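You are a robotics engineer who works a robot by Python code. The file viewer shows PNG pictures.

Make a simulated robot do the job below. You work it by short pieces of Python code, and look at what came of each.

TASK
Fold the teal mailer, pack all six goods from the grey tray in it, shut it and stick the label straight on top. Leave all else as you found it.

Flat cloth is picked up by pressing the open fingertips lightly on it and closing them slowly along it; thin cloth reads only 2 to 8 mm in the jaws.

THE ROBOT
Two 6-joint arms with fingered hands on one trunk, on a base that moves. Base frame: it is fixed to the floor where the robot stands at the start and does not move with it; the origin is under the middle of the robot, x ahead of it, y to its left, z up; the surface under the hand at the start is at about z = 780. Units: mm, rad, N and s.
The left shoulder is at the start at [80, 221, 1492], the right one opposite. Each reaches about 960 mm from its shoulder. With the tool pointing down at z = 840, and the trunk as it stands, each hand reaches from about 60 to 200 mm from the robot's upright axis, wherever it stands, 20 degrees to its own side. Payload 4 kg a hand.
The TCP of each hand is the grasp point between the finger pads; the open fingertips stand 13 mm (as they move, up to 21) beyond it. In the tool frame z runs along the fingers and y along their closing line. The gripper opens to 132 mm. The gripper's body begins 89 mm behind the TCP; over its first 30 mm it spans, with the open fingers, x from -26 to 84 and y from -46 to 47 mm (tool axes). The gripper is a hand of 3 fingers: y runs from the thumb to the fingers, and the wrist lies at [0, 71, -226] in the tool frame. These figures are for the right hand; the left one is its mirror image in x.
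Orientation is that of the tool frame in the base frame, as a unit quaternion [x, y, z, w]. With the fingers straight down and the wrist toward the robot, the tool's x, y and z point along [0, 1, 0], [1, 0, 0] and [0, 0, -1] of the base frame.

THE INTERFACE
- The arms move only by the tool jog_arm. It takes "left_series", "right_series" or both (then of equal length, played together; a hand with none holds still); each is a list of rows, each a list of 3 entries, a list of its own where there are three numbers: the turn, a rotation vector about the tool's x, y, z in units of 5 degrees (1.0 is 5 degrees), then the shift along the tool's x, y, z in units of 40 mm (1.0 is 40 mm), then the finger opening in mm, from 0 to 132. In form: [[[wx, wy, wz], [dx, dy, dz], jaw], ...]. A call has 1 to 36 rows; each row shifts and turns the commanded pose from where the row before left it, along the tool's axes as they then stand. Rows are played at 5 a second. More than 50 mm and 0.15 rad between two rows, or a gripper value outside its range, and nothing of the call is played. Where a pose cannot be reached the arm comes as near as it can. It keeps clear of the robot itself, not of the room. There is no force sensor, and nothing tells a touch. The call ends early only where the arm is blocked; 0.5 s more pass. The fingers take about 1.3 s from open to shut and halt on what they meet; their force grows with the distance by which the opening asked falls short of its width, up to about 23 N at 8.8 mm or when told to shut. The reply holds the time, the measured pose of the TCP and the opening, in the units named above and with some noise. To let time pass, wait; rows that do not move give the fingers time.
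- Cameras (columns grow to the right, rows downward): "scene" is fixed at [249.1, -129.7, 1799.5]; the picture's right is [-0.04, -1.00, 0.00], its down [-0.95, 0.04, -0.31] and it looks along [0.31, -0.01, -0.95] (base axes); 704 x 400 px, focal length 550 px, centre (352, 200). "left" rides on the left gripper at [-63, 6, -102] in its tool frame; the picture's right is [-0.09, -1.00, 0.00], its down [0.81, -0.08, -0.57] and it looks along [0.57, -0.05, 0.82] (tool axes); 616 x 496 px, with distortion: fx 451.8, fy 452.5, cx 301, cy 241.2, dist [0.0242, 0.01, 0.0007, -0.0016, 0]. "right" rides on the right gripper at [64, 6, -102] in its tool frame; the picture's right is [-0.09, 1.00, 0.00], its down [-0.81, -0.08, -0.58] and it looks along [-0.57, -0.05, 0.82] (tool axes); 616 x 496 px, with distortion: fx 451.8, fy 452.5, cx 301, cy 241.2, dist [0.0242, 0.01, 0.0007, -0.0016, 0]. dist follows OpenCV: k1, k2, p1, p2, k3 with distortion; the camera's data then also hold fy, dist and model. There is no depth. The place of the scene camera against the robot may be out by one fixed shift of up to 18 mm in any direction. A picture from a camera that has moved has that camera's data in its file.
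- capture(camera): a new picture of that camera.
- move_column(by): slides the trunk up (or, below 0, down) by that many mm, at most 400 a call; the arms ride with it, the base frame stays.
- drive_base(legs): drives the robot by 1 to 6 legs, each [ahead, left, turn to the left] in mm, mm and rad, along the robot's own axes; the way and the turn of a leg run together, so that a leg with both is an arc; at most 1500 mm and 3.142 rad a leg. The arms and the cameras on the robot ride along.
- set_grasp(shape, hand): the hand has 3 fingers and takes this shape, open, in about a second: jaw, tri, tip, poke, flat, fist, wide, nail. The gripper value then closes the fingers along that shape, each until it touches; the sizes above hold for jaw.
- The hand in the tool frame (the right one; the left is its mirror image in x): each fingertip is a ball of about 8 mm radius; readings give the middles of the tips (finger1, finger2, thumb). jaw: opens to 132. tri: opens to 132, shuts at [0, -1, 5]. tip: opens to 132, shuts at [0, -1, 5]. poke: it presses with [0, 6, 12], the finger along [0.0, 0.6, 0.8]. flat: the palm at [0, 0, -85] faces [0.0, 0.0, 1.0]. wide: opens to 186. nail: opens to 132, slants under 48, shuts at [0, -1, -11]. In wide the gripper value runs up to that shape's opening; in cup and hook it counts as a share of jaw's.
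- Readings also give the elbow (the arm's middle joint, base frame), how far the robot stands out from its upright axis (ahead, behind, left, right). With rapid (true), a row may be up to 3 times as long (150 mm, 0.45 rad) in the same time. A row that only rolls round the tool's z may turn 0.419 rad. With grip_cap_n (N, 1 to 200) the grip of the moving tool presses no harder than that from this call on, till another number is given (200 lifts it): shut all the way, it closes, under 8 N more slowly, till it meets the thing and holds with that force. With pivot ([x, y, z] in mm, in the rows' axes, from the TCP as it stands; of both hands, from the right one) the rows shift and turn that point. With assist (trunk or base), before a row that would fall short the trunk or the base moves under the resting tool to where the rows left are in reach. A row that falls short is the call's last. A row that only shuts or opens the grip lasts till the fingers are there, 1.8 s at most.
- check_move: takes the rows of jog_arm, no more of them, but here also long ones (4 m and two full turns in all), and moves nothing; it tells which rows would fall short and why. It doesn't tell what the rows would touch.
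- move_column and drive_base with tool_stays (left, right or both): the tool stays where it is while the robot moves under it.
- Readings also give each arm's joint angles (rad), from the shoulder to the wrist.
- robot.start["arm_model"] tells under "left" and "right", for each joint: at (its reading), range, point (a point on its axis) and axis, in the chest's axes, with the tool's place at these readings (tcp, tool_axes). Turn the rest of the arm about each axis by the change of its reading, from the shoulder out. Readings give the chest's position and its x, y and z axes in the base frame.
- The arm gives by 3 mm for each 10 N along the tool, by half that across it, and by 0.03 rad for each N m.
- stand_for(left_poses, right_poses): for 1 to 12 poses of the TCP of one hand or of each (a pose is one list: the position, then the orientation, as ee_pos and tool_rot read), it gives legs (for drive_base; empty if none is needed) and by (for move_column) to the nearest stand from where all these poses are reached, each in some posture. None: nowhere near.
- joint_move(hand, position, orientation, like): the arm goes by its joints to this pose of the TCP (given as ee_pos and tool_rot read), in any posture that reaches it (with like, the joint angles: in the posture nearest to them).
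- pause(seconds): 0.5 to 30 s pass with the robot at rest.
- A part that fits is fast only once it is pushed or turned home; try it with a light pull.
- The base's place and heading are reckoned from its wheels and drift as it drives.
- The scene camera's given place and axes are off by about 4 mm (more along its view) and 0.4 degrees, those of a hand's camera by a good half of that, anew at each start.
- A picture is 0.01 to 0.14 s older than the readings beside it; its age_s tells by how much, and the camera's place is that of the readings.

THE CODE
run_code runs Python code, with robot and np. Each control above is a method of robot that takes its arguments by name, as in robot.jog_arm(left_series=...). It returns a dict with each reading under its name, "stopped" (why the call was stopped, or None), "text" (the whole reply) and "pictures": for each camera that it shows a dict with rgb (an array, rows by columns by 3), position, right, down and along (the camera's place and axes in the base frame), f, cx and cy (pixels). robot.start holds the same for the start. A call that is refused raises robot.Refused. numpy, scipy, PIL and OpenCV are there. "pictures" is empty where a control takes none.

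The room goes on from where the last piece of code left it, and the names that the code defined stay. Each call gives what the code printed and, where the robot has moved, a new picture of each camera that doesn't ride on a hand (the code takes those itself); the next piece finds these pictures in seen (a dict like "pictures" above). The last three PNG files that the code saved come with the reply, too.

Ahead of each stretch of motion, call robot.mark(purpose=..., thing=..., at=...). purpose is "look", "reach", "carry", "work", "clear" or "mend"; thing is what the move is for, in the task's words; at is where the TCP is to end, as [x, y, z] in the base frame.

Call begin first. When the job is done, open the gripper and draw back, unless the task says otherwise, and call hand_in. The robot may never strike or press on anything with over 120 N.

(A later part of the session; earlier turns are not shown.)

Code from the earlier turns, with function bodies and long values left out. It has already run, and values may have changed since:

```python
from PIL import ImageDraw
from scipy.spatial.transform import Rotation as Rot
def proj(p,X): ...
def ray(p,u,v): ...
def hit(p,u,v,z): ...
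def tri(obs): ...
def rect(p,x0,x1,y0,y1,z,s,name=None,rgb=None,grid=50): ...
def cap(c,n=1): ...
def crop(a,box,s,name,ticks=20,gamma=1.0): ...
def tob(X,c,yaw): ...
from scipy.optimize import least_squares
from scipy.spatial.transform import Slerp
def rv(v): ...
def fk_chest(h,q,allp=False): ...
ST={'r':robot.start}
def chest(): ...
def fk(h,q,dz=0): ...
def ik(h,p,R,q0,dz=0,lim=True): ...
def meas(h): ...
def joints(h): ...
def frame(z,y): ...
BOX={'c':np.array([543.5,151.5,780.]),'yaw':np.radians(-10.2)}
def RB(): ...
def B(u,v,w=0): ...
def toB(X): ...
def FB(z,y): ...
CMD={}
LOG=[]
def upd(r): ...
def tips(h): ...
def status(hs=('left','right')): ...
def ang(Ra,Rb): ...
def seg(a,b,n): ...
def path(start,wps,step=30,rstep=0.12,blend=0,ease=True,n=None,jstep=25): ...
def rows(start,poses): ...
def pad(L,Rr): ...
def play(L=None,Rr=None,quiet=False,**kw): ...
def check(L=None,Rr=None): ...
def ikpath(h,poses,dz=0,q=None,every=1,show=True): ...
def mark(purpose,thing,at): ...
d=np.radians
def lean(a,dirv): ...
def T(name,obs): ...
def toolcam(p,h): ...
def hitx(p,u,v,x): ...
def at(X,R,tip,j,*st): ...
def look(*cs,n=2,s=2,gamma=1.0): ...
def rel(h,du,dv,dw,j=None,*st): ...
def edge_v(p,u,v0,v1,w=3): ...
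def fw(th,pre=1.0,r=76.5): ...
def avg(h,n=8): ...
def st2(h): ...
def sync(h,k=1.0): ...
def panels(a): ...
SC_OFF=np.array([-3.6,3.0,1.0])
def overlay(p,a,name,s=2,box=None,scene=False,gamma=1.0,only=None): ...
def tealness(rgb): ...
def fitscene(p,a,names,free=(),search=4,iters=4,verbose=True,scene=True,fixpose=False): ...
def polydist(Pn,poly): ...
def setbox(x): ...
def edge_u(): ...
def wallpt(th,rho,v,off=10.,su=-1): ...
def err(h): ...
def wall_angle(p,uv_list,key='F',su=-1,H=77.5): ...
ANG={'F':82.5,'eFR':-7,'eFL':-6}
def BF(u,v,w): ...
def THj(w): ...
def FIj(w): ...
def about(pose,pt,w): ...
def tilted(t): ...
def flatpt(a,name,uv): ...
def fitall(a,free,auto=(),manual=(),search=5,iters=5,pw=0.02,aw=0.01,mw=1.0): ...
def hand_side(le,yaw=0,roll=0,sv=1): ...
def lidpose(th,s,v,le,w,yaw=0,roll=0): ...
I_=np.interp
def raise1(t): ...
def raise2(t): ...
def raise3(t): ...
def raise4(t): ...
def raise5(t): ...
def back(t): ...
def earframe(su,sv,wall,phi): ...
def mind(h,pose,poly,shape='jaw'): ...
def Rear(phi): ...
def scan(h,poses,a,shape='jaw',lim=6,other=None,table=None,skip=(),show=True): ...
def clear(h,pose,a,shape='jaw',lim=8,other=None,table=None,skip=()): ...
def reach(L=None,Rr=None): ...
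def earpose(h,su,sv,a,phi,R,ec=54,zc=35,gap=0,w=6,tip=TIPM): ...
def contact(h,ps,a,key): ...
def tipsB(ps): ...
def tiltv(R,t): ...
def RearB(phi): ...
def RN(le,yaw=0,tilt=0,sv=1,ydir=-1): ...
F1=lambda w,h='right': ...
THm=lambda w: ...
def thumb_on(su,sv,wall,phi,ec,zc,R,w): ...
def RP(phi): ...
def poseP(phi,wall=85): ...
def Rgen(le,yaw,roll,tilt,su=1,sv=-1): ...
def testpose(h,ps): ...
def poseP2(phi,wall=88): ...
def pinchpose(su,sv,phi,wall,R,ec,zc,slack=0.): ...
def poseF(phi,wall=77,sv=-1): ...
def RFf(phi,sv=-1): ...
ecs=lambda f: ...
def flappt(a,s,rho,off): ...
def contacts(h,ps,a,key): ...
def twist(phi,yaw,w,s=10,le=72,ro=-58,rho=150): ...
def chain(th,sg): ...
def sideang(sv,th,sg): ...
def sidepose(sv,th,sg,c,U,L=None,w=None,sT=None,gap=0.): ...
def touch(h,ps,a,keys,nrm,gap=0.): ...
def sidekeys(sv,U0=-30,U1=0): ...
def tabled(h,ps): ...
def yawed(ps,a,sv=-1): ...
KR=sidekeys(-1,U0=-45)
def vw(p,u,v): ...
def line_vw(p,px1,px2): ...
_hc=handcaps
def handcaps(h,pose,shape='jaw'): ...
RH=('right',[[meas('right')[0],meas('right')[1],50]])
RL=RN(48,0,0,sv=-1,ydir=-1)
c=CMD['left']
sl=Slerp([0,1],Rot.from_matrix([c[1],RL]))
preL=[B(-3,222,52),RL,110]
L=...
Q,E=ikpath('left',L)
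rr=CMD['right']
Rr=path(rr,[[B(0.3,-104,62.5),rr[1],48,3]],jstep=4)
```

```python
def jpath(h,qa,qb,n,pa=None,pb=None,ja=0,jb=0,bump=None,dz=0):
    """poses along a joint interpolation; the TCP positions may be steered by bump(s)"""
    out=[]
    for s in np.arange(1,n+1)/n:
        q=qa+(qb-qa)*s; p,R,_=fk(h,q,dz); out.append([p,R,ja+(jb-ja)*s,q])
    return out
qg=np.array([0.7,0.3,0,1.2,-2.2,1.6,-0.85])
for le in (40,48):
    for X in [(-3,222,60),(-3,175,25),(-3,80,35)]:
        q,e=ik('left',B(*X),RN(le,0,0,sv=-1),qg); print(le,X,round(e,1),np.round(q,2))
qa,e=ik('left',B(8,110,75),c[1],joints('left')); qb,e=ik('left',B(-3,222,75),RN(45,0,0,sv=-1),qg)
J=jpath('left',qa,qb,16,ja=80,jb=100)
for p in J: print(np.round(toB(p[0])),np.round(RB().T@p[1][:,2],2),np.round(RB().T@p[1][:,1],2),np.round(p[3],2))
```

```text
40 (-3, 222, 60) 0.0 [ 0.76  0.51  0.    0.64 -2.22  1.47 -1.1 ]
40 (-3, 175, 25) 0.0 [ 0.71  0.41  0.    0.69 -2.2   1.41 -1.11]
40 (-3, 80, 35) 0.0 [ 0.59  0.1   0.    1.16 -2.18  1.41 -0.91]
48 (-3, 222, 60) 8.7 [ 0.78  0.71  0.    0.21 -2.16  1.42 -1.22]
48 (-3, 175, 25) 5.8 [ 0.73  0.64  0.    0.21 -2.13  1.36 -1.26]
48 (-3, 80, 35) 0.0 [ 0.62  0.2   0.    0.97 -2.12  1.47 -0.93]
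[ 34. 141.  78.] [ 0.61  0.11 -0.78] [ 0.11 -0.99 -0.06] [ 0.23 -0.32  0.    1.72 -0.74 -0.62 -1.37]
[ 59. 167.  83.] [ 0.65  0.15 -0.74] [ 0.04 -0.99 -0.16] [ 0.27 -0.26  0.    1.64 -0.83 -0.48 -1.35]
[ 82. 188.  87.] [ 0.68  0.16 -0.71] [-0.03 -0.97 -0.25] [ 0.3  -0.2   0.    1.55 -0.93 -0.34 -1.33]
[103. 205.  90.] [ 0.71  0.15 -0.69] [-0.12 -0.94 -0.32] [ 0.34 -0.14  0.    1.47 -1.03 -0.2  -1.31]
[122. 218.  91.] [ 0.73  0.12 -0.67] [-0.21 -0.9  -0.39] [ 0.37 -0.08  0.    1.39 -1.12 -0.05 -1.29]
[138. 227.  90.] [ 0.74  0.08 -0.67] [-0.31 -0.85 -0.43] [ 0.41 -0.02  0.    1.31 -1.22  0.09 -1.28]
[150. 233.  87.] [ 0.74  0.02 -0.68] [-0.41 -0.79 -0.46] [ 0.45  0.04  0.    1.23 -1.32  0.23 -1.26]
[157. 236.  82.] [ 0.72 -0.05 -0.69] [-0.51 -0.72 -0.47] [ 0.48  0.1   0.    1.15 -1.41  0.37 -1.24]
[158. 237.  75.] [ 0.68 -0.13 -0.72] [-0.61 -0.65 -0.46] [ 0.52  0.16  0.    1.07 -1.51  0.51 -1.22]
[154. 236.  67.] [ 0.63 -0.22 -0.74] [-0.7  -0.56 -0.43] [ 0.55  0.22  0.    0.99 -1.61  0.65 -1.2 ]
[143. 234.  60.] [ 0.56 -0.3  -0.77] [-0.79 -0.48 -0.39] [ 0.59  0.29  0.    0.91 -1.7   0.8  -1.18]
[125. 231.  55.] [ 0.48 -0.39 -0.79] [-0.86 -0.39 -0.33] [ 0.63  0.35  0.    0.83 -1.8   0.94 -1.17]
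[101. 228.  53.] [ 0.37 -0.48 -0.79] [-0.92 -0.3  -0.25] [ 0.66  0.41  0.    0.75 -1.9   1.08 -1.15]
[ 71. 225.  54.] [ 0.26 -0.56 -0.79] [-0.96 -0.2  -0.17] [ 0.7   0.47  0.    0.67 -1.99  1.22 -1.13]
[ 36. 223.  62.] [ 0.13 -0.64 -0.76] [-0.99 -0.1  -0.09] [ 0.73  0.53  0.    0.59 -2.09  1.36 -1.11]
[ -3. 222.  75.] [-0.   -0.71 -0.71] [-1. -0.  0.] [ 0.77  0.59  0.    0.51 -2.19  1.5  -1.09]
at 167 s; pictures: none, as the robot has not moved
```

```python
def wristpath(h,qa,qb,pts,n,ja,jb,dz=0,ease=0.15):
    """wrist joints go straight from qa to qb; the arm puts the TCP on the line pts"""
    pts=np.array(pts); sp=np.r_[0,np.cumsum(np.linalg.norm(np.diff(pts,axis=0),axis=1))]; sp/=sp[-1]; q=qa.copy(); out=[]; Q=[]
    for s in np.arange(1,n+1)/n:
        ss=np.clip(s+np.linspace(-1,1,7)*min(0.08,s,1-s),0,1); X=np.array([np.interp(ss,sp,pts[:,i]).mean() for i in range(3)])
        q[4:]=qa[4:]+(qb[4:]-qa[4:])*s
        def f(x):
            qq=q.copy(); qq[[0,1,3]]=x; return fk(h,qq,dz)[0]-X
        q[[0,1,3]]=least_squares(f,q[[0,1,3]]).x; p,R,_=fk(h,q,dz); out.append([p,R,ja+(jb-ja)*s]); Q.append(q.copy())
    return out,np.array(Q)
RL=RN(40,0,0,sv=-1)
up=[B(8,98,62),c[1],100]; preL=[B(-3,222,55),RL,100]
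qa,e=ik('left',up[0],up[1],joints('left')); qb,e=ik('left',preL[0],RL,qg)
L0=path(c,[rel('left',0,0,14,116,10),up+[26]],blend=0.5)
L1,Q=wristpath('left',qa,qb,[up[0],B(5,130,100),B(-5,200,108),B(-10,245,92),preL[0]],18,100,100)
L=L0+L1; print(np.round(Q[::3],2)); print([round(ang(a_[1],b_[1]),3) for a_,b_ in zip(L[:-1],L[1:])])
m=scan('left',L[2:],ANG,lim=14,other=RH); print(len(L),reach(L,Rr))
```

```text
[[ 0.17 -0.41  0.    1.77 -0.78 -0.63 -1.29]
 [ 0.32 -0.45  0.    1.77 -1.03 -0.27 -1.26]
 [ 0.53 -0.42  0.    1.71 -1.29  0.1  -1.23]
 [ 0.74 -0.32  0.    1.65 -1.54  0.47 -1.2 ]
 [ 0.86 -0.15  0.    1.54 -1.79  0.84 -1.17]
 [ 0.84  0.08  0.    1.33 -2.05  1.2  -1.14]]
[np.float64(0.0), np.float64(0.0), np.float64(0.0), np.float64(0.116), np.float64(0.109), np.float64(0.103), np.float64(0.094), np.float64(0.087), np.float64(0.081), np.float64(0.079), np.float64(0.08), np.float64(0.084), np.float64(0.089), np.float64(0.096), np.float64(0.105), np.float64(0.116), np.float64(0.131), np.float64(0.148), np.float64(0.169), np.float64(0.193), np.float64(0.27)]
left near: [(7.4, 0, 'cam', 'F')]
left hand would fall short: row 8, 9, 10, 11, 12, 13, 14, 15, 16, 17, 18, 19, 20, 21, 22 (row 8: the arm would meet the robot's body; short by 10.0 mm and 0.087 rad; another posture of the arm reaches the last pose; with assist the robot looks for a place from which the rows are in reach)
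22 False
at 167 s; pictures: scene
```

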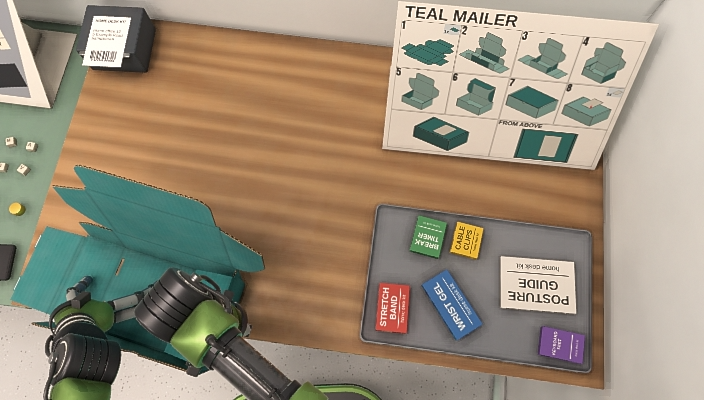

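```python
def wristpath(h,qa,qb,pts,sw,ja,jb,dz=0,n=60):
    """wrist joints go from qa to qb (share sw at each point); the arm puts the TCP on the line pts"""
    pts=np.array(pts); sp=np.linspace(0,1,len(pts)); q=qa.copy(); out=[]; Q=[]
    for s in np.arange(1,n+1)/n:
        ss=np.clip(s+np.linspace(-1,1,9)*min(0.1,s,1-s),0,1); X=np.array([np.interp(ss,sp,pts[:,i]).mean() for i in range(3)])
        q[4:]=qa[4:]+(qb[4:]-qa[4:])*np.interp(ss,sp,sw).mean()
        def f(x):
            qq=q.copy(); qq[[0,1,3]]=x; return fk(h,qq,dz)[0]-X
        q[[0,1,3]]=least_squares(f,q[[0,1,3]]).x; p,R,_=fk(h,q,dz); out.append([p,R,ja+(jb-ja)*s]); Q.append(q.copy())
    return out,np.array(Q)
W1,Q=wristpath('left',qa,qb,[up[0],B(25,150,108),B(75,225,112),B(95,255,100),B(55,245,80),preL[0]],[0,0.04,0.25,0.55,0.82,1],100,100)
L=path(c,[rel('left',0,0,14,116,10),up+[26]]+W1,step=32,rstep=0.12,blend=0.3); print(np.round(Q[::6],2))
m=scan('left',L[2:],ANG,lim=25,other=RH); print(len(L),reach(L,Rr))
```

```text
[[ 0.16 -0.38  0.    1.77 -0.7  -0.75 -1.3 ]
 [ 0.21 -0.37  0.    1.79 -0.73 -0.7  -1.29]
 [ 0.26 -0.34  0.    1.77 -0.81 -0.59 -1.28]
 [ 0.33 -0.27  0.    1.67 -0.94 -0.4  -1.27]
 [ 0.42 -0.19  0.    1.55 -1.13 -0.13 -1.25]
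 [ 0.53 -0.11  0.    1.44 -1.34  0.18 -1.22]
 [ 0.63 -0.03  0.    1.35 -1.56  0.5  -1.2 ]
 [ 0.71  0.05  0.    1.29 -1.77  0.8  -1.17]
 [ 0.75  0.14  0.    1.23 -1.95  1.07 -1.15]
 [ 0.76  0.23  0.    1.12 -2.1   1.28 -1.13]]
left near: [(6.7, 0, 'cam', 'F'), (10.8, 8, 'f1d', 'eBL'), (12.6, 5, 'f1d', 'dL'), (16.6, 8, 'f2d', 'eBL'), (19.2, 6, 'f1m', 'dL'), (21.7, 0, 'stalk', 'F'), (22.1, 8, 'f1m', 'eBL')]
24 True
at 167 s; pictures: scene
```

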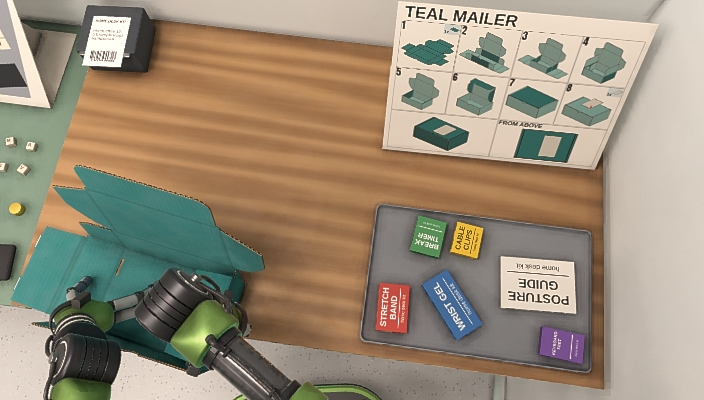

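```python
W1,Q=wristpath('left',qa,qb,[up[0],B(18,155,108),B(68,236,114),B(95,264,102),B(55,250,82),preL[0]],[0,0.04,0.25,0.55,0.82,1],80,100)
L=path(c,[rel('left',0,0,14,116,10),[up[0],up[1],90,26]]+W1,step=34,rstep=0.125,blend=0.3)
m=scan('left',L[4:],ANG,lim=25,other=RH); ok=reach(L,Rr); assert ok and m>8
mark('reach','left ears of the mailer',preL[0])
play(L,Rr)
S=cap('scene',3); PR=cap('right',2); PL=cap('left',2)
overlay(S,ANG,'a.png',4,(0,150,360,400),True,0.7); overlay(PL,ANG,'b.png',2,gamma=0.7)
```

```text
left near: [(20.1, 7, 'f1d', 'eBL'), (21.1, 3, 'f1d', 'dL'), (24.4, 5, 'f2d', 'eBL')]
left B [ -4.84 221.49  54.4 ] err(B) [-1.84 -0.51 -0.6 ] rot err [ 0.4  -0.27  0.18] w 101.5 jaw q [ 0.76  0.35  0.    0.94 -2.21  1.47 -1.1 ]
   tipsB [[-62.5, 228.7, 38.8], [-62.8, 207.8, 52.2], [53.5, 219.0, 54.2]]
right B [   3.2  -101.82   67.  ] err(B) [2.9  2.18 4.5 ] rot err [ 0.96 -0.47  0.27] w 51.4 jaw q [-0.85  0.1   0.    1.47 -0.14 -1.89 -0.39]
   tipsB [[-9.3, -66.4, 74.5], [15.3, -67.7, 73.9], [3.5, -130.8, 53.4]]
t 172.4 stopped None chest z 1492.2
at 172 s; pictures: scene, a.png, b.png
```

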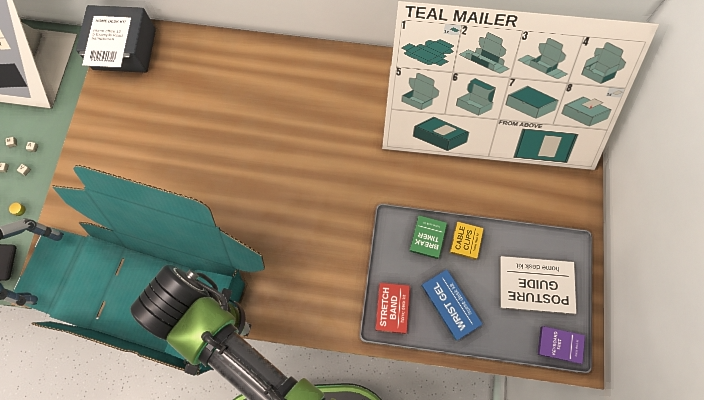

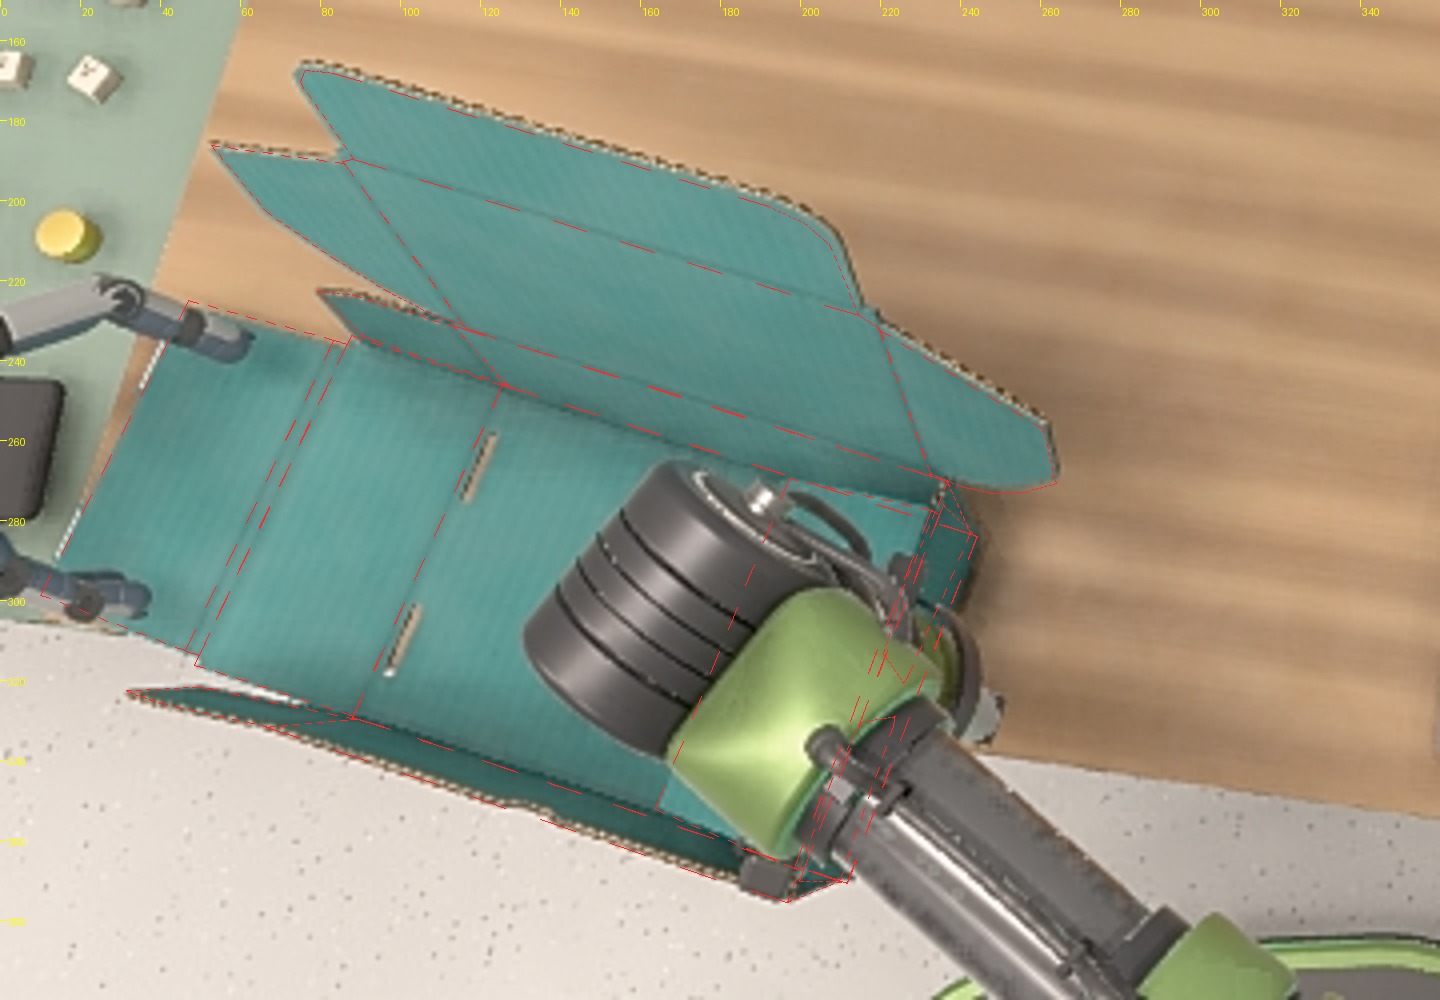

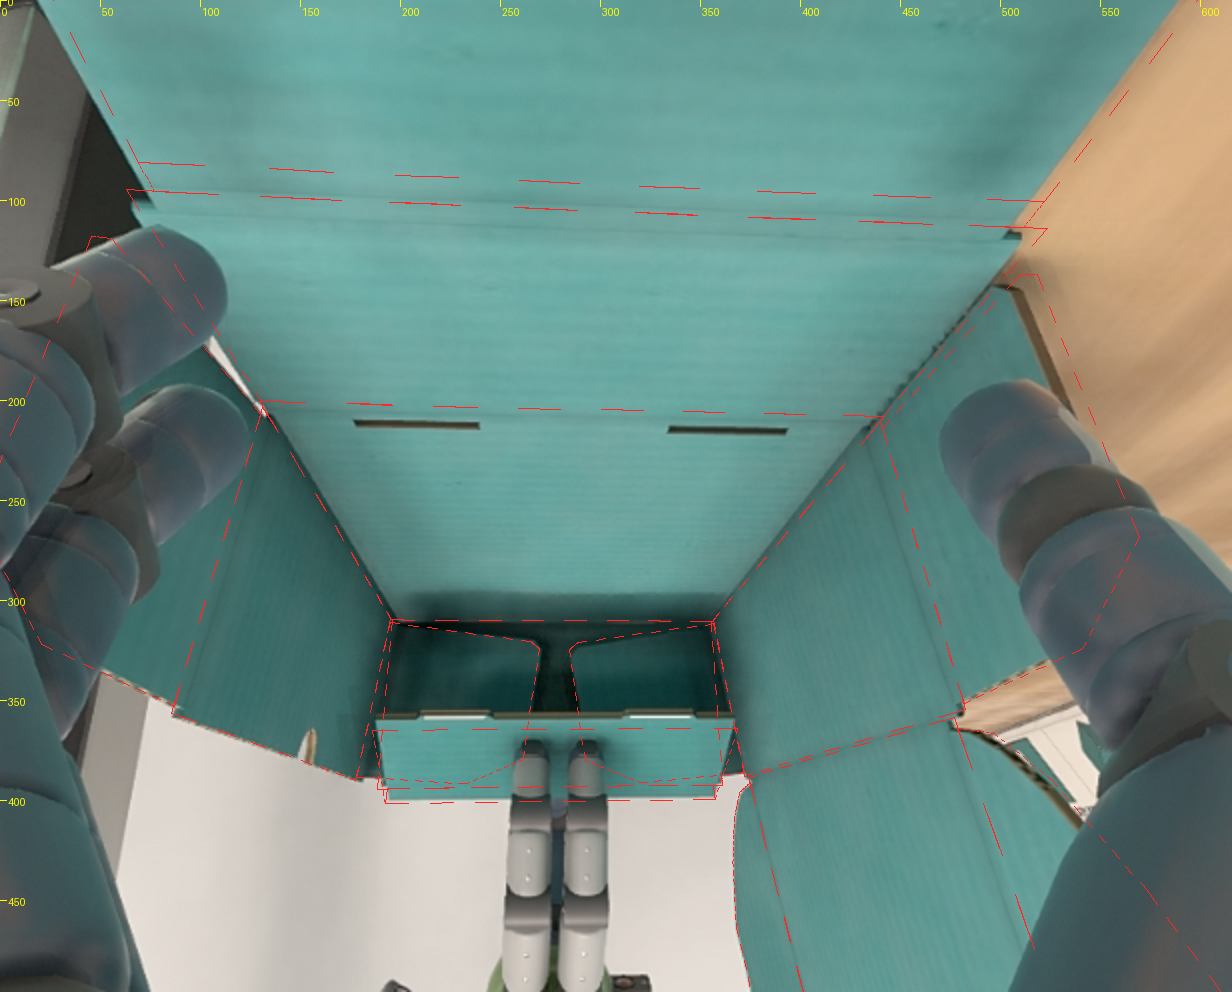

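```python
PL=cap('left',5)
crop(PL,(170,285,390,415),6,'a.png',10,0.55)
man=[(PL,False,'sL',(-81,199),(66,101)),(PL,False,'sL',(81,199),(510.5,117.5)),(PL,False,'base',(-58,114),(178,212)),(PL,False,'base',(-26,114),(239.5,213.5)),(PL,False,'base',(26,114),(334.5,215)),(PL,False,'base',(58,114),(393.5,216.5)),(PL,False,'F',(-158,117),(86,357)),(PL,False,'F',(-158,-117),(179,390)),(PL,False,'B',(158,117),(482,356)),(PL,False,'iR',(-73.5,-281),(188,358)),(PL,False,'iR',(73.5,-281),(367,357))]
x,aa=fitall(ANG,['F','B','iR'],manual=man,mw=2); print(toB([x[0],x[1]+0.6,780]))
```

```text
fit [391.  194.9 -19.4] {'F': 82.1, 'B': 80.1, 'iR': 94.4} n 0 rms 0.53 manual [-0.5  2.7  1.5  2.4 -0.1 -0.2 -0.4 -0.4  0.5 -0.2 -0.1 -0.4 -0.   2.7 -0.1  1.4  0.1  1.5  0.4  0.  -0.2  0.1]
[-0.28 -5.03  0.  ]
at 172 s; pictures: a.png
```

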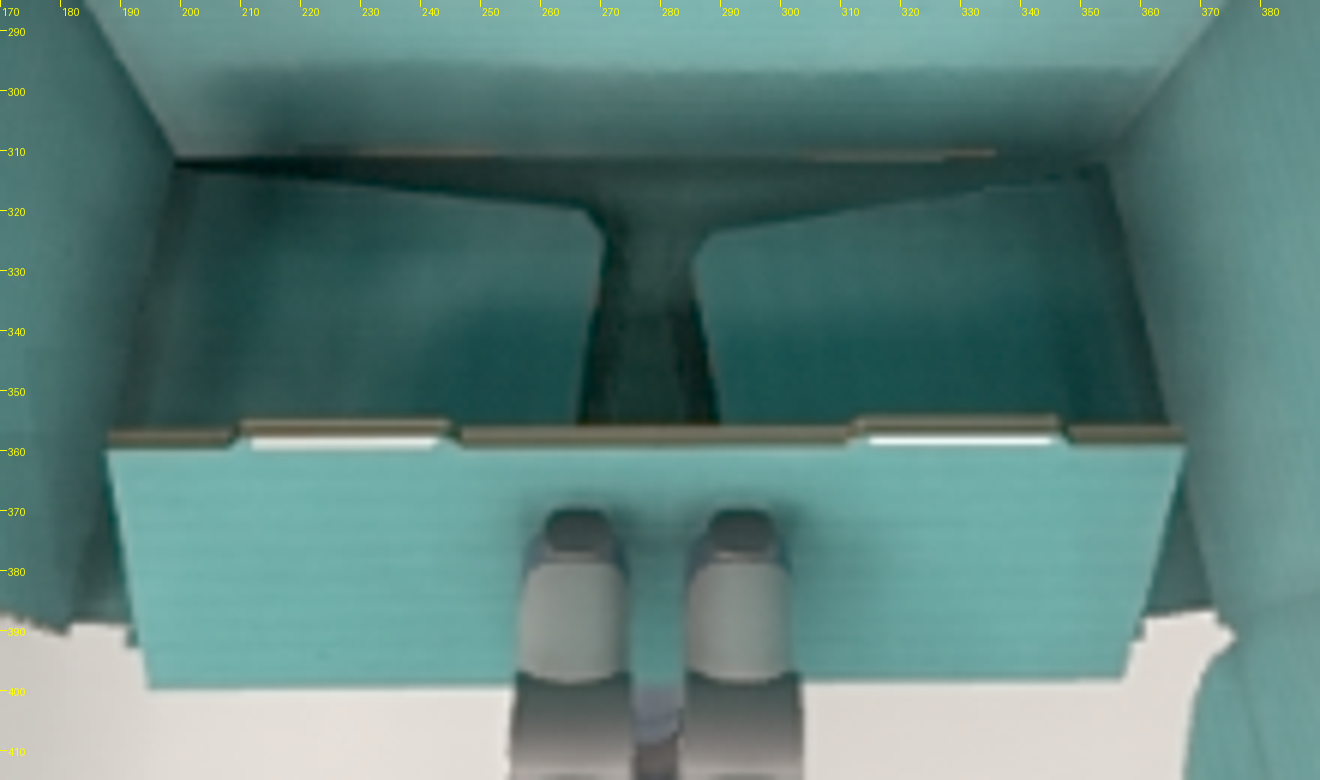

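```python
vh=RB()[:,1]; BOX['c']=BOX['c']-2.5*vh; SC_OFF=SC_OFF+2.5*vh
ANG.update(B=81,F=82.3,iR=92)
mark('reach','left ears of the mailer',CMD['left'][0])
r=upd(robot.set_grasp(shape='wide',hand='left')); CMD['left'][2]=186.; print(r['left_fingertips'],r['left_width']); status()
S=cap('scene',3); PL=cap('left',2)
im=overlay(S,ANG,None,5,(0,190,200,350),True,0.7); dr=ImageDraw.Draw(im)
for n,A,Bb,r_ in handcaps('left',[*meas('left'),186]):
    if n[0] in 'ft': q=(proj(S,BOX['c']+np.array([A,Bb])@RB().T+SC_OFF)-[0,190])*5; dr.line([tuple(q[0]),tuple(q[1])],fill=(255,255,0),width=2)
im.save('a.png'); overlay(PL,ANG,'b.png',2,gamma=0.7)
```

```text
[[-11.5, 100.0, -11.0], [12.6, 101.1, -12.3], [-0.7, -102.2, -13.6]] 184.7
left B [ -4.81 223.89  54.3 ] err(B) [-1.81 -0.61 -0.7 ] rot err [ 0.4  -0.27  0.18] w 184.7 wide q [ 0.76  0.35  0.    0.94 -2.21  1.47 -1.1 ]
   tipsB [[-104.8, 239.5, 51.0], [-106.8, 220.0, 65.1], [96.5, 231.9, 71.7]]
right B [  3.2  -99.32  67.  ] err(B) [2.9  2.18 4.5 ] rot err [ 0.96 -0.47  0.27] w 51.4 jaw q [-0.85  0.1   0.    1.47 -0.14 -1.89 -0.39]
   tipsB [[-9.3, -63.9, 74.5], [15.3, -65.2, 73.9], [3.5, -128.3, 53.4]]
t 173.3 stopped None chest z 1492.2
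at 173 s; pictures: scene, a.png, b.png
```

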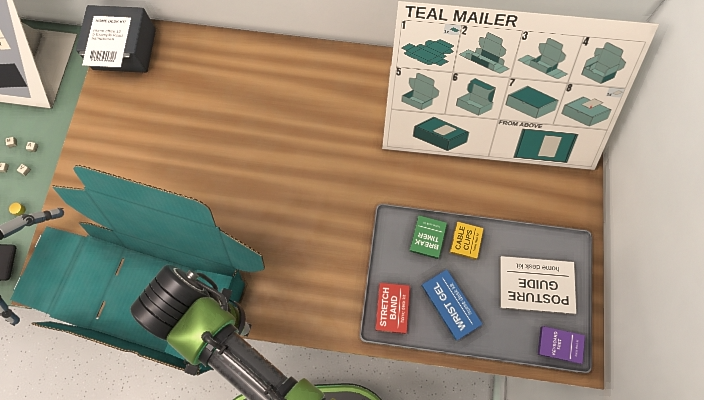

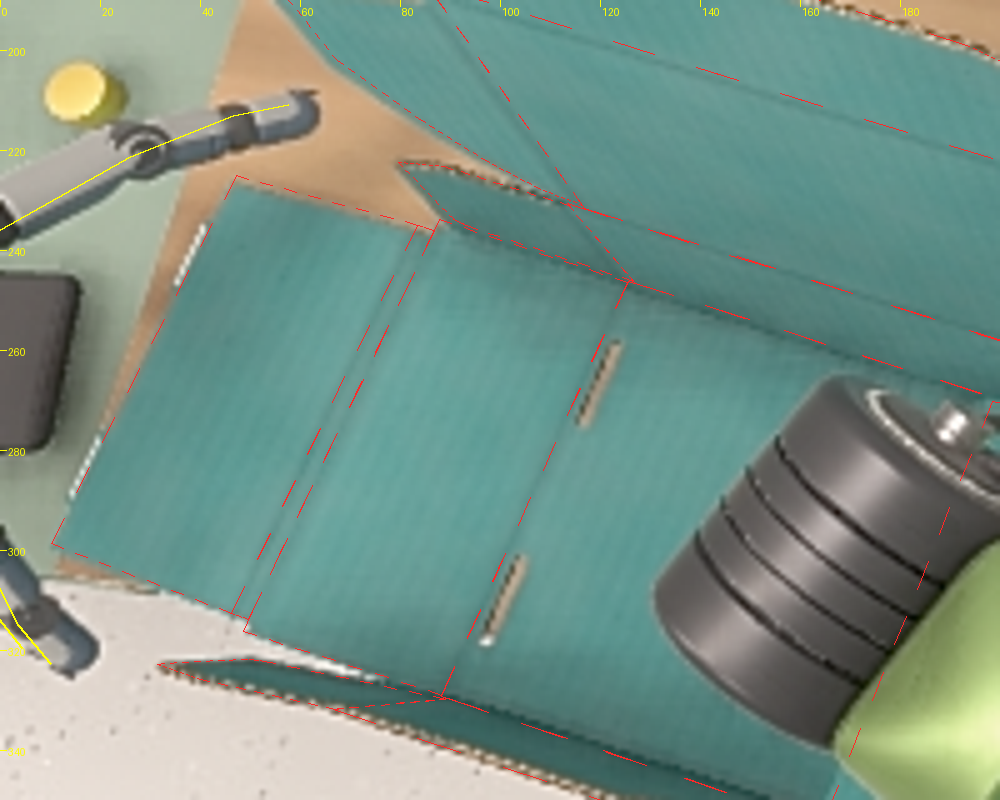

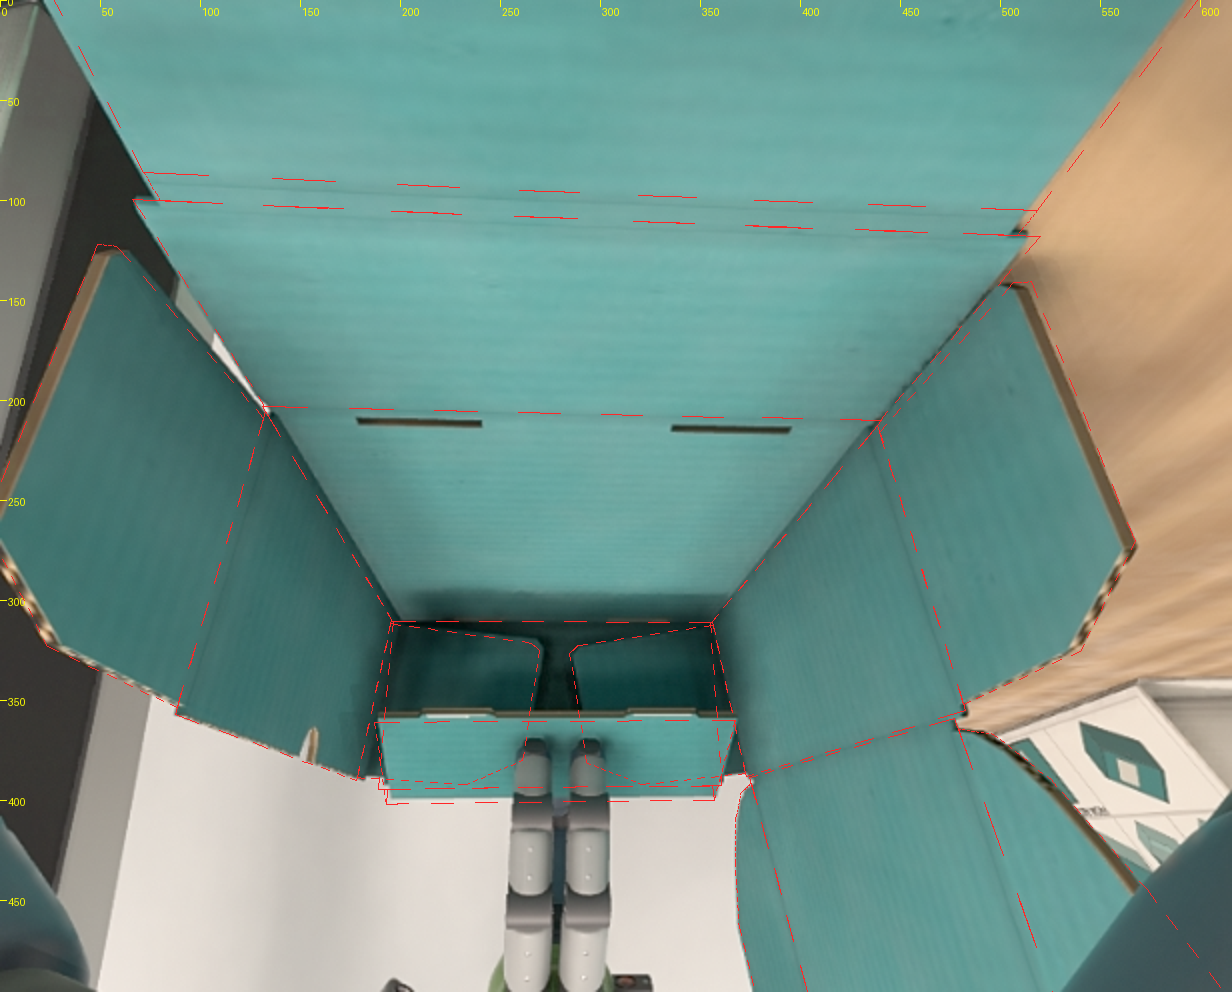

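```python
print(np.round(RB().T@CMD['left'][1],3))
def tz(w): return I_(w,[132,160,186],[4.7,-3,-12.5])
def sidedist(h,ps,poly,pre):
    return min((polydist(np.linspace(A,Bb,9),poly)-r-1).min() for n,A,Bb,r in handcaps(h,ps) if n.startswith(pre))
def bothears(phi,ec,hz,R=None,sv=1,gap=0.,a0=None):
    h='left' if sv>0 else 'right'; R=RL if R is None else R; k='L' if sv>0 else 'R'
    a=dict(a0 or ANG); a['eF'+k]=phi; a['eB'+k]=phi; PP=panels(a); p=d(phi)
    v=117+ec*np.cos(p)+9.5*np.sin(p); ut=80.5+hz*0.15-ec*np.sin(p)+9.5*np.cos(p); uf=-ut
    sg=1 if phi<90 else -1
    if abs(phi-90)<25: return None
    ut+=8*sg; uf-=8*sg
    for i in range(12):
        w=min(186,ut-uf-17); ps=at(B((ut+uf)/2-0.5,sv*v,hz),R,np.array([0,0,tz(w)]),w)
        dt=sidedist(h,ps,PP['eB'+k],'th')-gap; df=sidedist(h,ps,PP['eF'+k],'f')-gap
        if max(abs(dt),abs(df))<0.3: break
        ut-=sg*dt; uf+=sg*df
    return ps
for phi,ec,hz in [(5,66,27),(15,65,27),(30,64,27),(45,63,27),(60,62,28),(120,58,32),(132,56,32),(142,54,32)]:
    ps=bothears(phi,ec,hz); a=dict(ANG,eFL=phi,eBL=phi)
    print(phi,np.round(toB(ps[0])),round(ps[2]),contact('left',ps,a,'eBL'),contact('left',ps,a,'eFL'),clear('left',ps,a,lim=12,other=('right',RH[1][0]),skip=('eFL','eBL'))[:3])
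```

```text
[[-0.03 -1.    0.05]
 [-0.83  0.   -0.55]
 [ 0.55 -0.06 -0.83]]
5 [ -9. 176.  17.] 186 (-6.7, 'thm', array([ 83., 194.,  40.])) (-6.5, 'f1m', array([-83., 195.,  60.])) []
15 [ -7. 177.  21.] 175 (-0.2, 'thm', array([ 74., 198.,  45.])) (-0.3, 'f1m', array([-76., 197.,  63.])) []
30 [ -3. 180.  31.] 111 (0.2, 'thd', array([ 61., 177.,  27.])) (0.2, 'f1d', array([-66., 168.,  34.])) [(8.3, 'f2d', 'sL')]
45 [ -5. 171.  31.] 86 (0.2, 'thd', array([ 47., 168.,  27.])) (-0.0, 'f1d', array([-56., 159.,  34.])) [(8.3, 'f2d', 'sL')]
60 [ -8. 159.  32.] 71 (0.3, 'thd', array([ 36., 156.,  28.])) (-0.3, 'f1d', array([-51., 147.,  35.])) [(9.3, 'f2d', 'sL')]
120 [ 6. 99. 36.] 26 (0.2, 'thd', array([28., 96., 32.])) (-0.2, 'f1d', array([-15.,  87.,  39.])) []
132 [ 5. 90. 36.] 44 (0.2, 'thd', array([36., 87., 32.])) (-0.1, 'f1m', array([-39.,  88.,  53.])) []
142 [ 4. 83. 36.] 60 (0.3, 'thd', array([43., 80., 32.])) (0.1, 'f1m', array([-46.,  82.,  53.])) []
at 173 s; pictures: none, as the robot has not moved
```

```python
WL=[[B(*X),RL,w,st] for X,w,st in [((-5,212,28),186,22),((-5,182,16),186,14),((-5,183,21),165,10),((-3,183,29),130,12),((-3,180,31),111,12),((-4,171,31),86,12),((-4,159,32),62,12),((-2,143,33),44,14),((0,124,34),34,14),((3,106,35),30,14),((4,92,36),42,12),((3,82,36),61,10)]]
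L=path(CMD['left'],WL[:3],blend=0.5,jstep=12)
m=scan('left',L,ANG,lim=10,skip=('eFL','eBL'),table=None); ok=reach(path(CMD['left'],WL,blend=0.5,jstep=18),None); print(len(L),[min(contacts('left',p,ANG,'eFL').values(),default=99) for p in L],[min(contacts('left',p,ANG,'eBL').values(),default=99) for p in L]); assert ok and m>2
mark('work','left ears of the mailer',WL[2][0])
play(L,None)
S=cap('scene',3); PL=cap('left',2); a=dict(ANG,eFL=14,eBL=14)
overlay(S,a,'a.png',4,(0,150,360,400),True,0.7); overlay(PL,a,'b.png',2,gamma=0.7)
```

```text
left near: []
7 [99, 99, 4.7, -4.6, -10.5, -9.3, -9.0] [99, 99, 10.0, 1.3, -5.2, -9.8, -9.7]
left B [ -6.76 183.77  20.9 ] err(B) [-1.76  0.77 -0.1 ] rot err [0.3  0.14 0.23] w 123.1 wide q [ 0.73  0.39  0.    0.73 -2.2   1.42 -1.11]
   tipsB [[-81.4, 191.7, 11.0], [-83.6, 172.2, 27.6], [64.5, 181.4, 17.9]]
t 175.3 stopped None chest z 1492.1
at 176 s; pictures: scene, a.png, b.png
```

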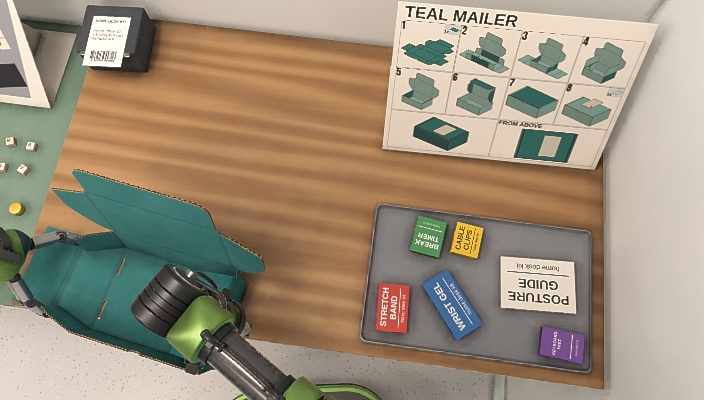

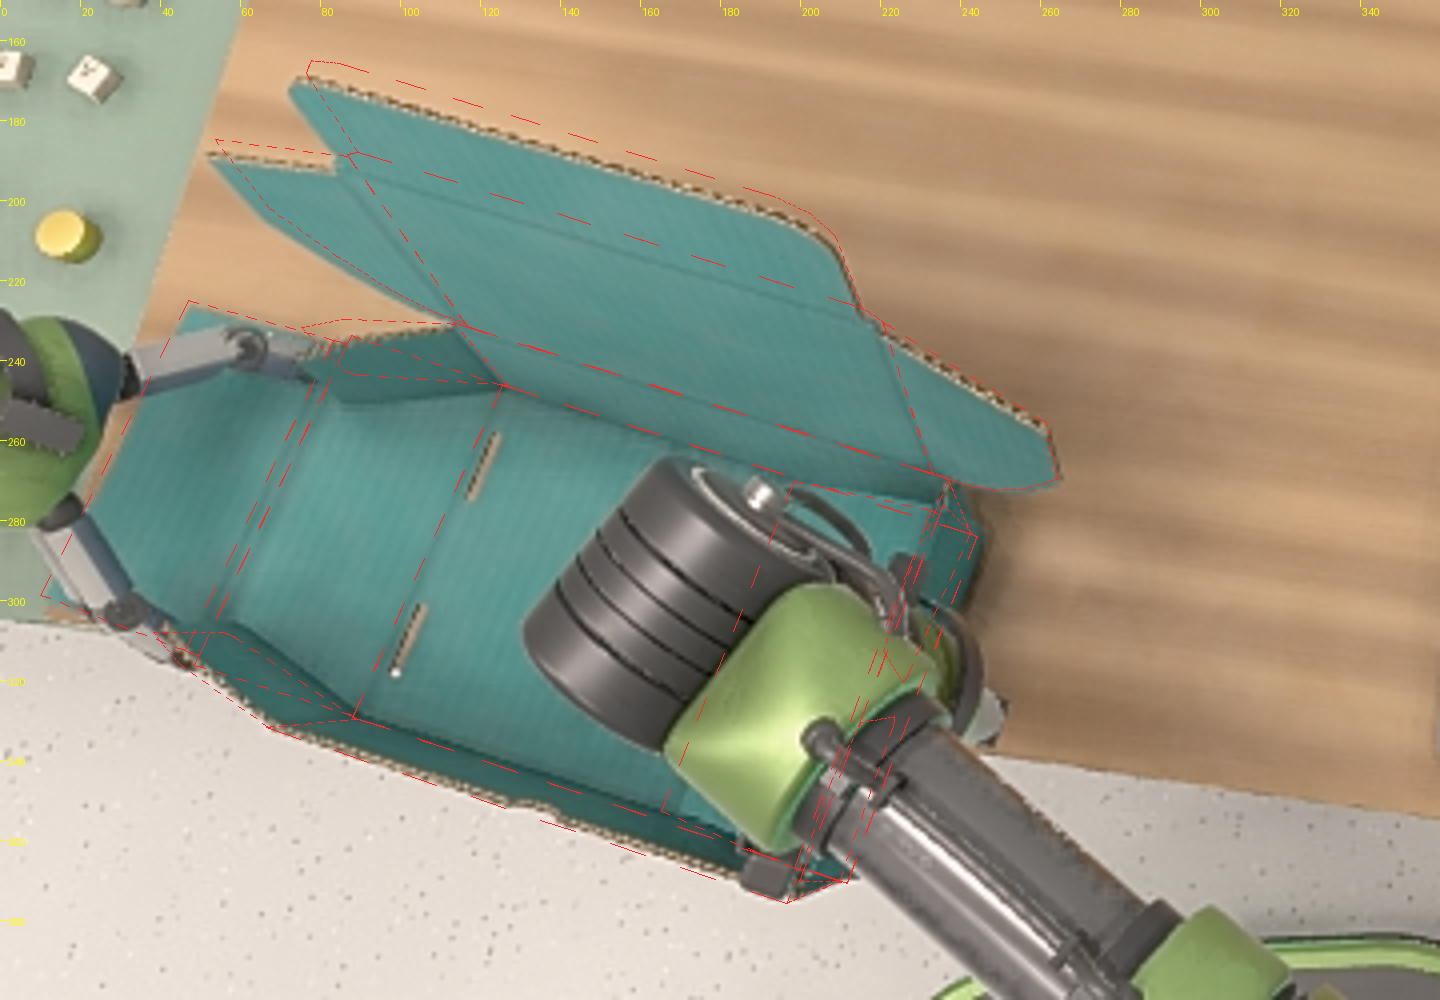

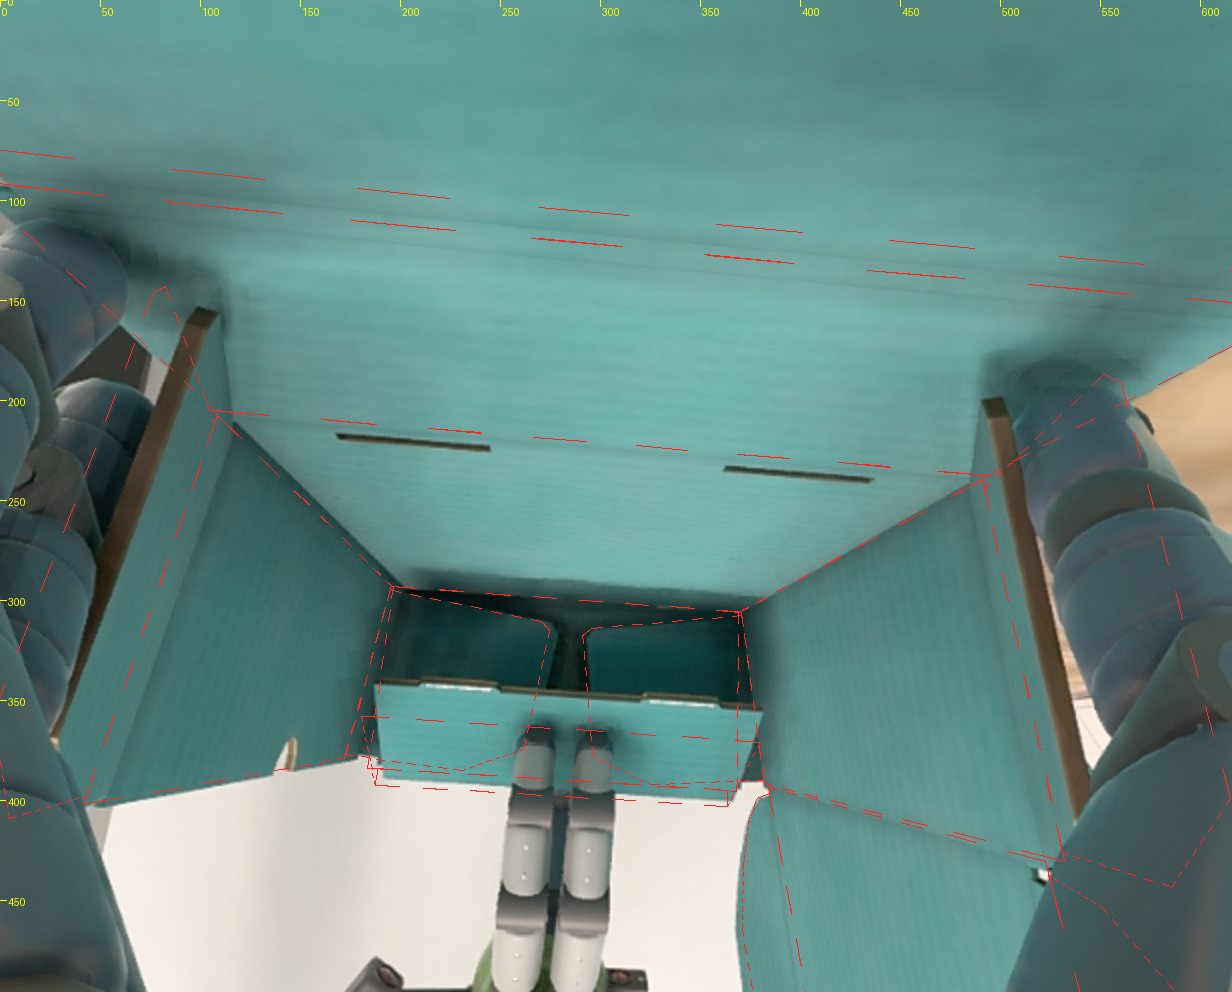

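```python
print([round(p[2]) for p in L]); print(LOG[-1][:700]); status()
```

```text
[186, 186, 186, 186, 181, 170, 165]
t: 175.3
left_ee_pos: [447.9, 373.0, 800.9]
left_tool_rot: [-0.543, 0.768, -0.195, -0.278]
left_width: 123.1
left_shape: wide
left_fingertips: [[-12.7, 74.6, 2.5], [12.8, 76.9, 2.2], [0.2, -71.3, 3.9]]
left_joint angles: [0.728, 0.389, 0.0, 0.726, -2.199, 1.419, -1.114]
left_elbow: [214.6, 338.4, 1159.5]
right_ee_pos: [360.2, 102.8, 842.6]
right_tool_rot: [0.169, 0.972, 0.159, 0.03]
right_width: 48.0
right_shape: jaw
right_fingertips: [[12.5, 32.3, 4.8], [-11.5, 33.0, 4.6], [0.0, -31.7, 3.4]]
right_joint angles: [-0.857, 0.108, 0.0, 1.447, -0.145, -1.897, -0.391]
right_elbow: [132.9, -161.2, 1125.3]
left joints allow a turn about the tool's z of: [0.175, -1.047]
trunk travel left (down, up):
left B [ -6.76 183.77  20.9 ] err(B) [-1.76  0.77 -0.1 ] rot err [0.3  0.14 0.23] w 123.1 wide q [ 0.73  0.39  0.    0.73 -2.2   1.42 -1.11]
   tipsB [[-81.4, 191.7, 11.0], [-83.6, 172.2, 27.6], [64.5, 181.4, 17.9]]
right B [   2.02 -100.17   62.6 ] err(B) [1.72 1.33 0.1 ] rot err [-0.13 -0.26 -0.02] w 48.0 jaw q [-0.86  0.11  0.    1.45 -0.14 -1.9  -0.39]
   tipsB [[-10.5, -68.0, 68.3], [13.5, -67.4, 68.8], [2.1, -129.1, 49.3]]
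t 175.3 stopped None chest z 1492.1
at 176 s; pictures: none, as the robot has not moved
```

```python
L=path(CMD['left'],[[B(-3,180,31),RL,150,6]],jstep=10)
play(L,None); print(ST['r']['left_fingertips'])
PL=cap('left',2); overlay(PL,dict(ANG,eFL=30,eBL=30),'b.png',1.5,gamma=0.7)
```

```text
left B [ -3.35 181.07  29.9 ] err(B) [-0.35  1.07 -1.1 ] rot err [0.3  0.14 0.23] w 150.3 wide q [ 0.72  0.36  0.    0.81 -2.2   1.44 -1.07]
   tipsB [[-85.0, 189.8, 22.7], [-92.4, 173.2, 40.8], [86.7, 183.2, 33.0]]
t 177.4 stopped None chest z 1492.2
[[-11.7, 81.6, -0.1], [12.6, 89.1, -3.4], [0.8, -90.0, -3.7]]
at 178 s; pictures: scene, b.png
```

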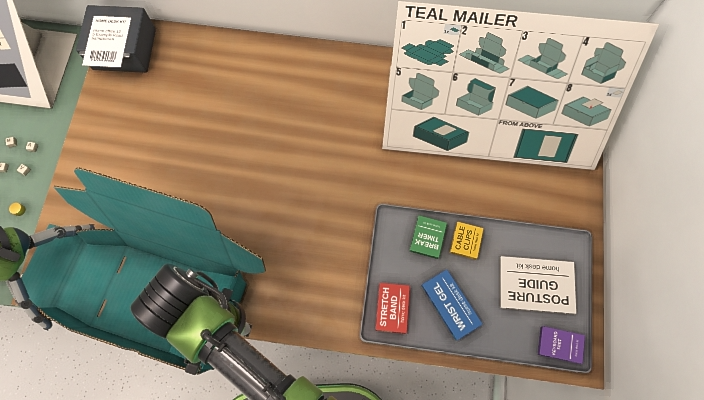

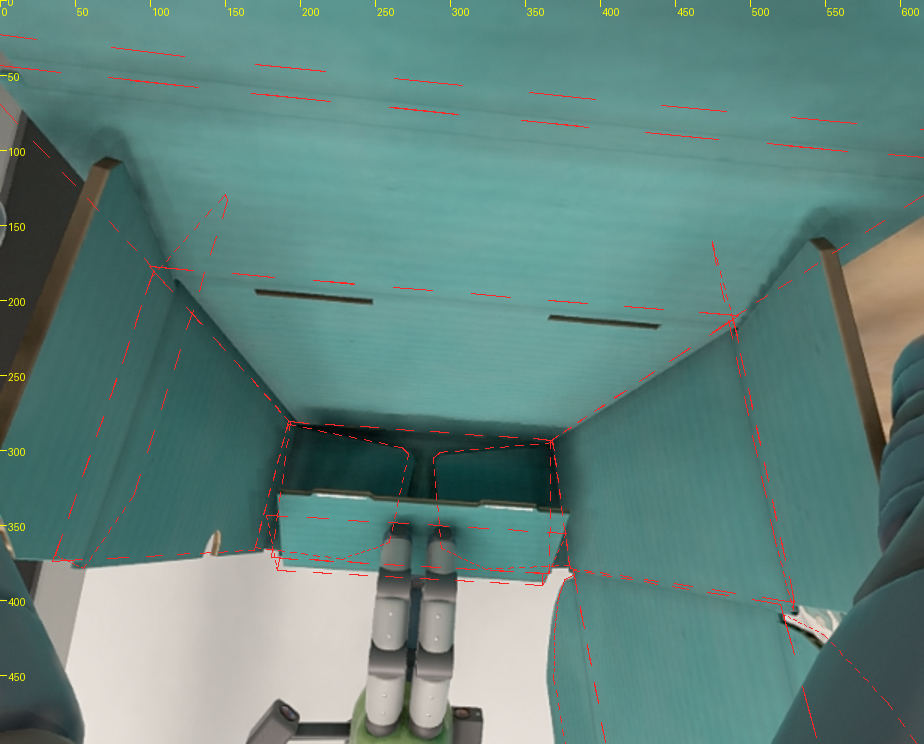

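```python
WL[3]=[B(-3,180,32),RL,126,12]; WL[4]=[B(-3,177,32),RL,108,12]
L=path(CMD['left'],WL[3:7],blend=0.5,jstep=16); print(len(L))
mark('work','left ears of the mailer',WL[6][0])
play(L,None); print(ST['r']['left_fingertips']); status(['right'])
PL=cap('left',2); overlay(PL,dict(ANG,eFL=64,eBL=60),'b.png',1.5,gamma=0.7)
```

```text
7
left B [ -4.34 160.74  31.8 ] err(B) [-0.34  1.74 -0.2 ] rot err [0.27 0.29 0.17] w 121.3 wide q [ 0.7   0.28  0.    0.93 -2.2   1.45 -1.02]
   tipsB [[-62.4, 164.8, 18.9], [-67.7, 145.8, 33.0], [54.2, 156.5, 25.6]]
t 179.7 stopped None chest z 1492.3
[[-11.7, 58.0, 7.4], [11.9, 63.4, 8.7], [-0.4, -58.6, 7.4]]
right B [   1.15 -101.01   62.1 ] err(B) [ 0.85  0.49 -0.4 ] rot err [ 0.07 -0.09 -0.1 ] w 48.1 jaw q [-0.85  0.11  0.    1.44 -0.14 -1.9  -0.39]
   tipsB [[-11.3, -68.9, 68.0], [12.7, -68.3, 68.4], [1.0, -130.6, 47.4]]
t 179.7 stopped None chest z 1492.3
at 181 s; pictures: scene, b.png
```

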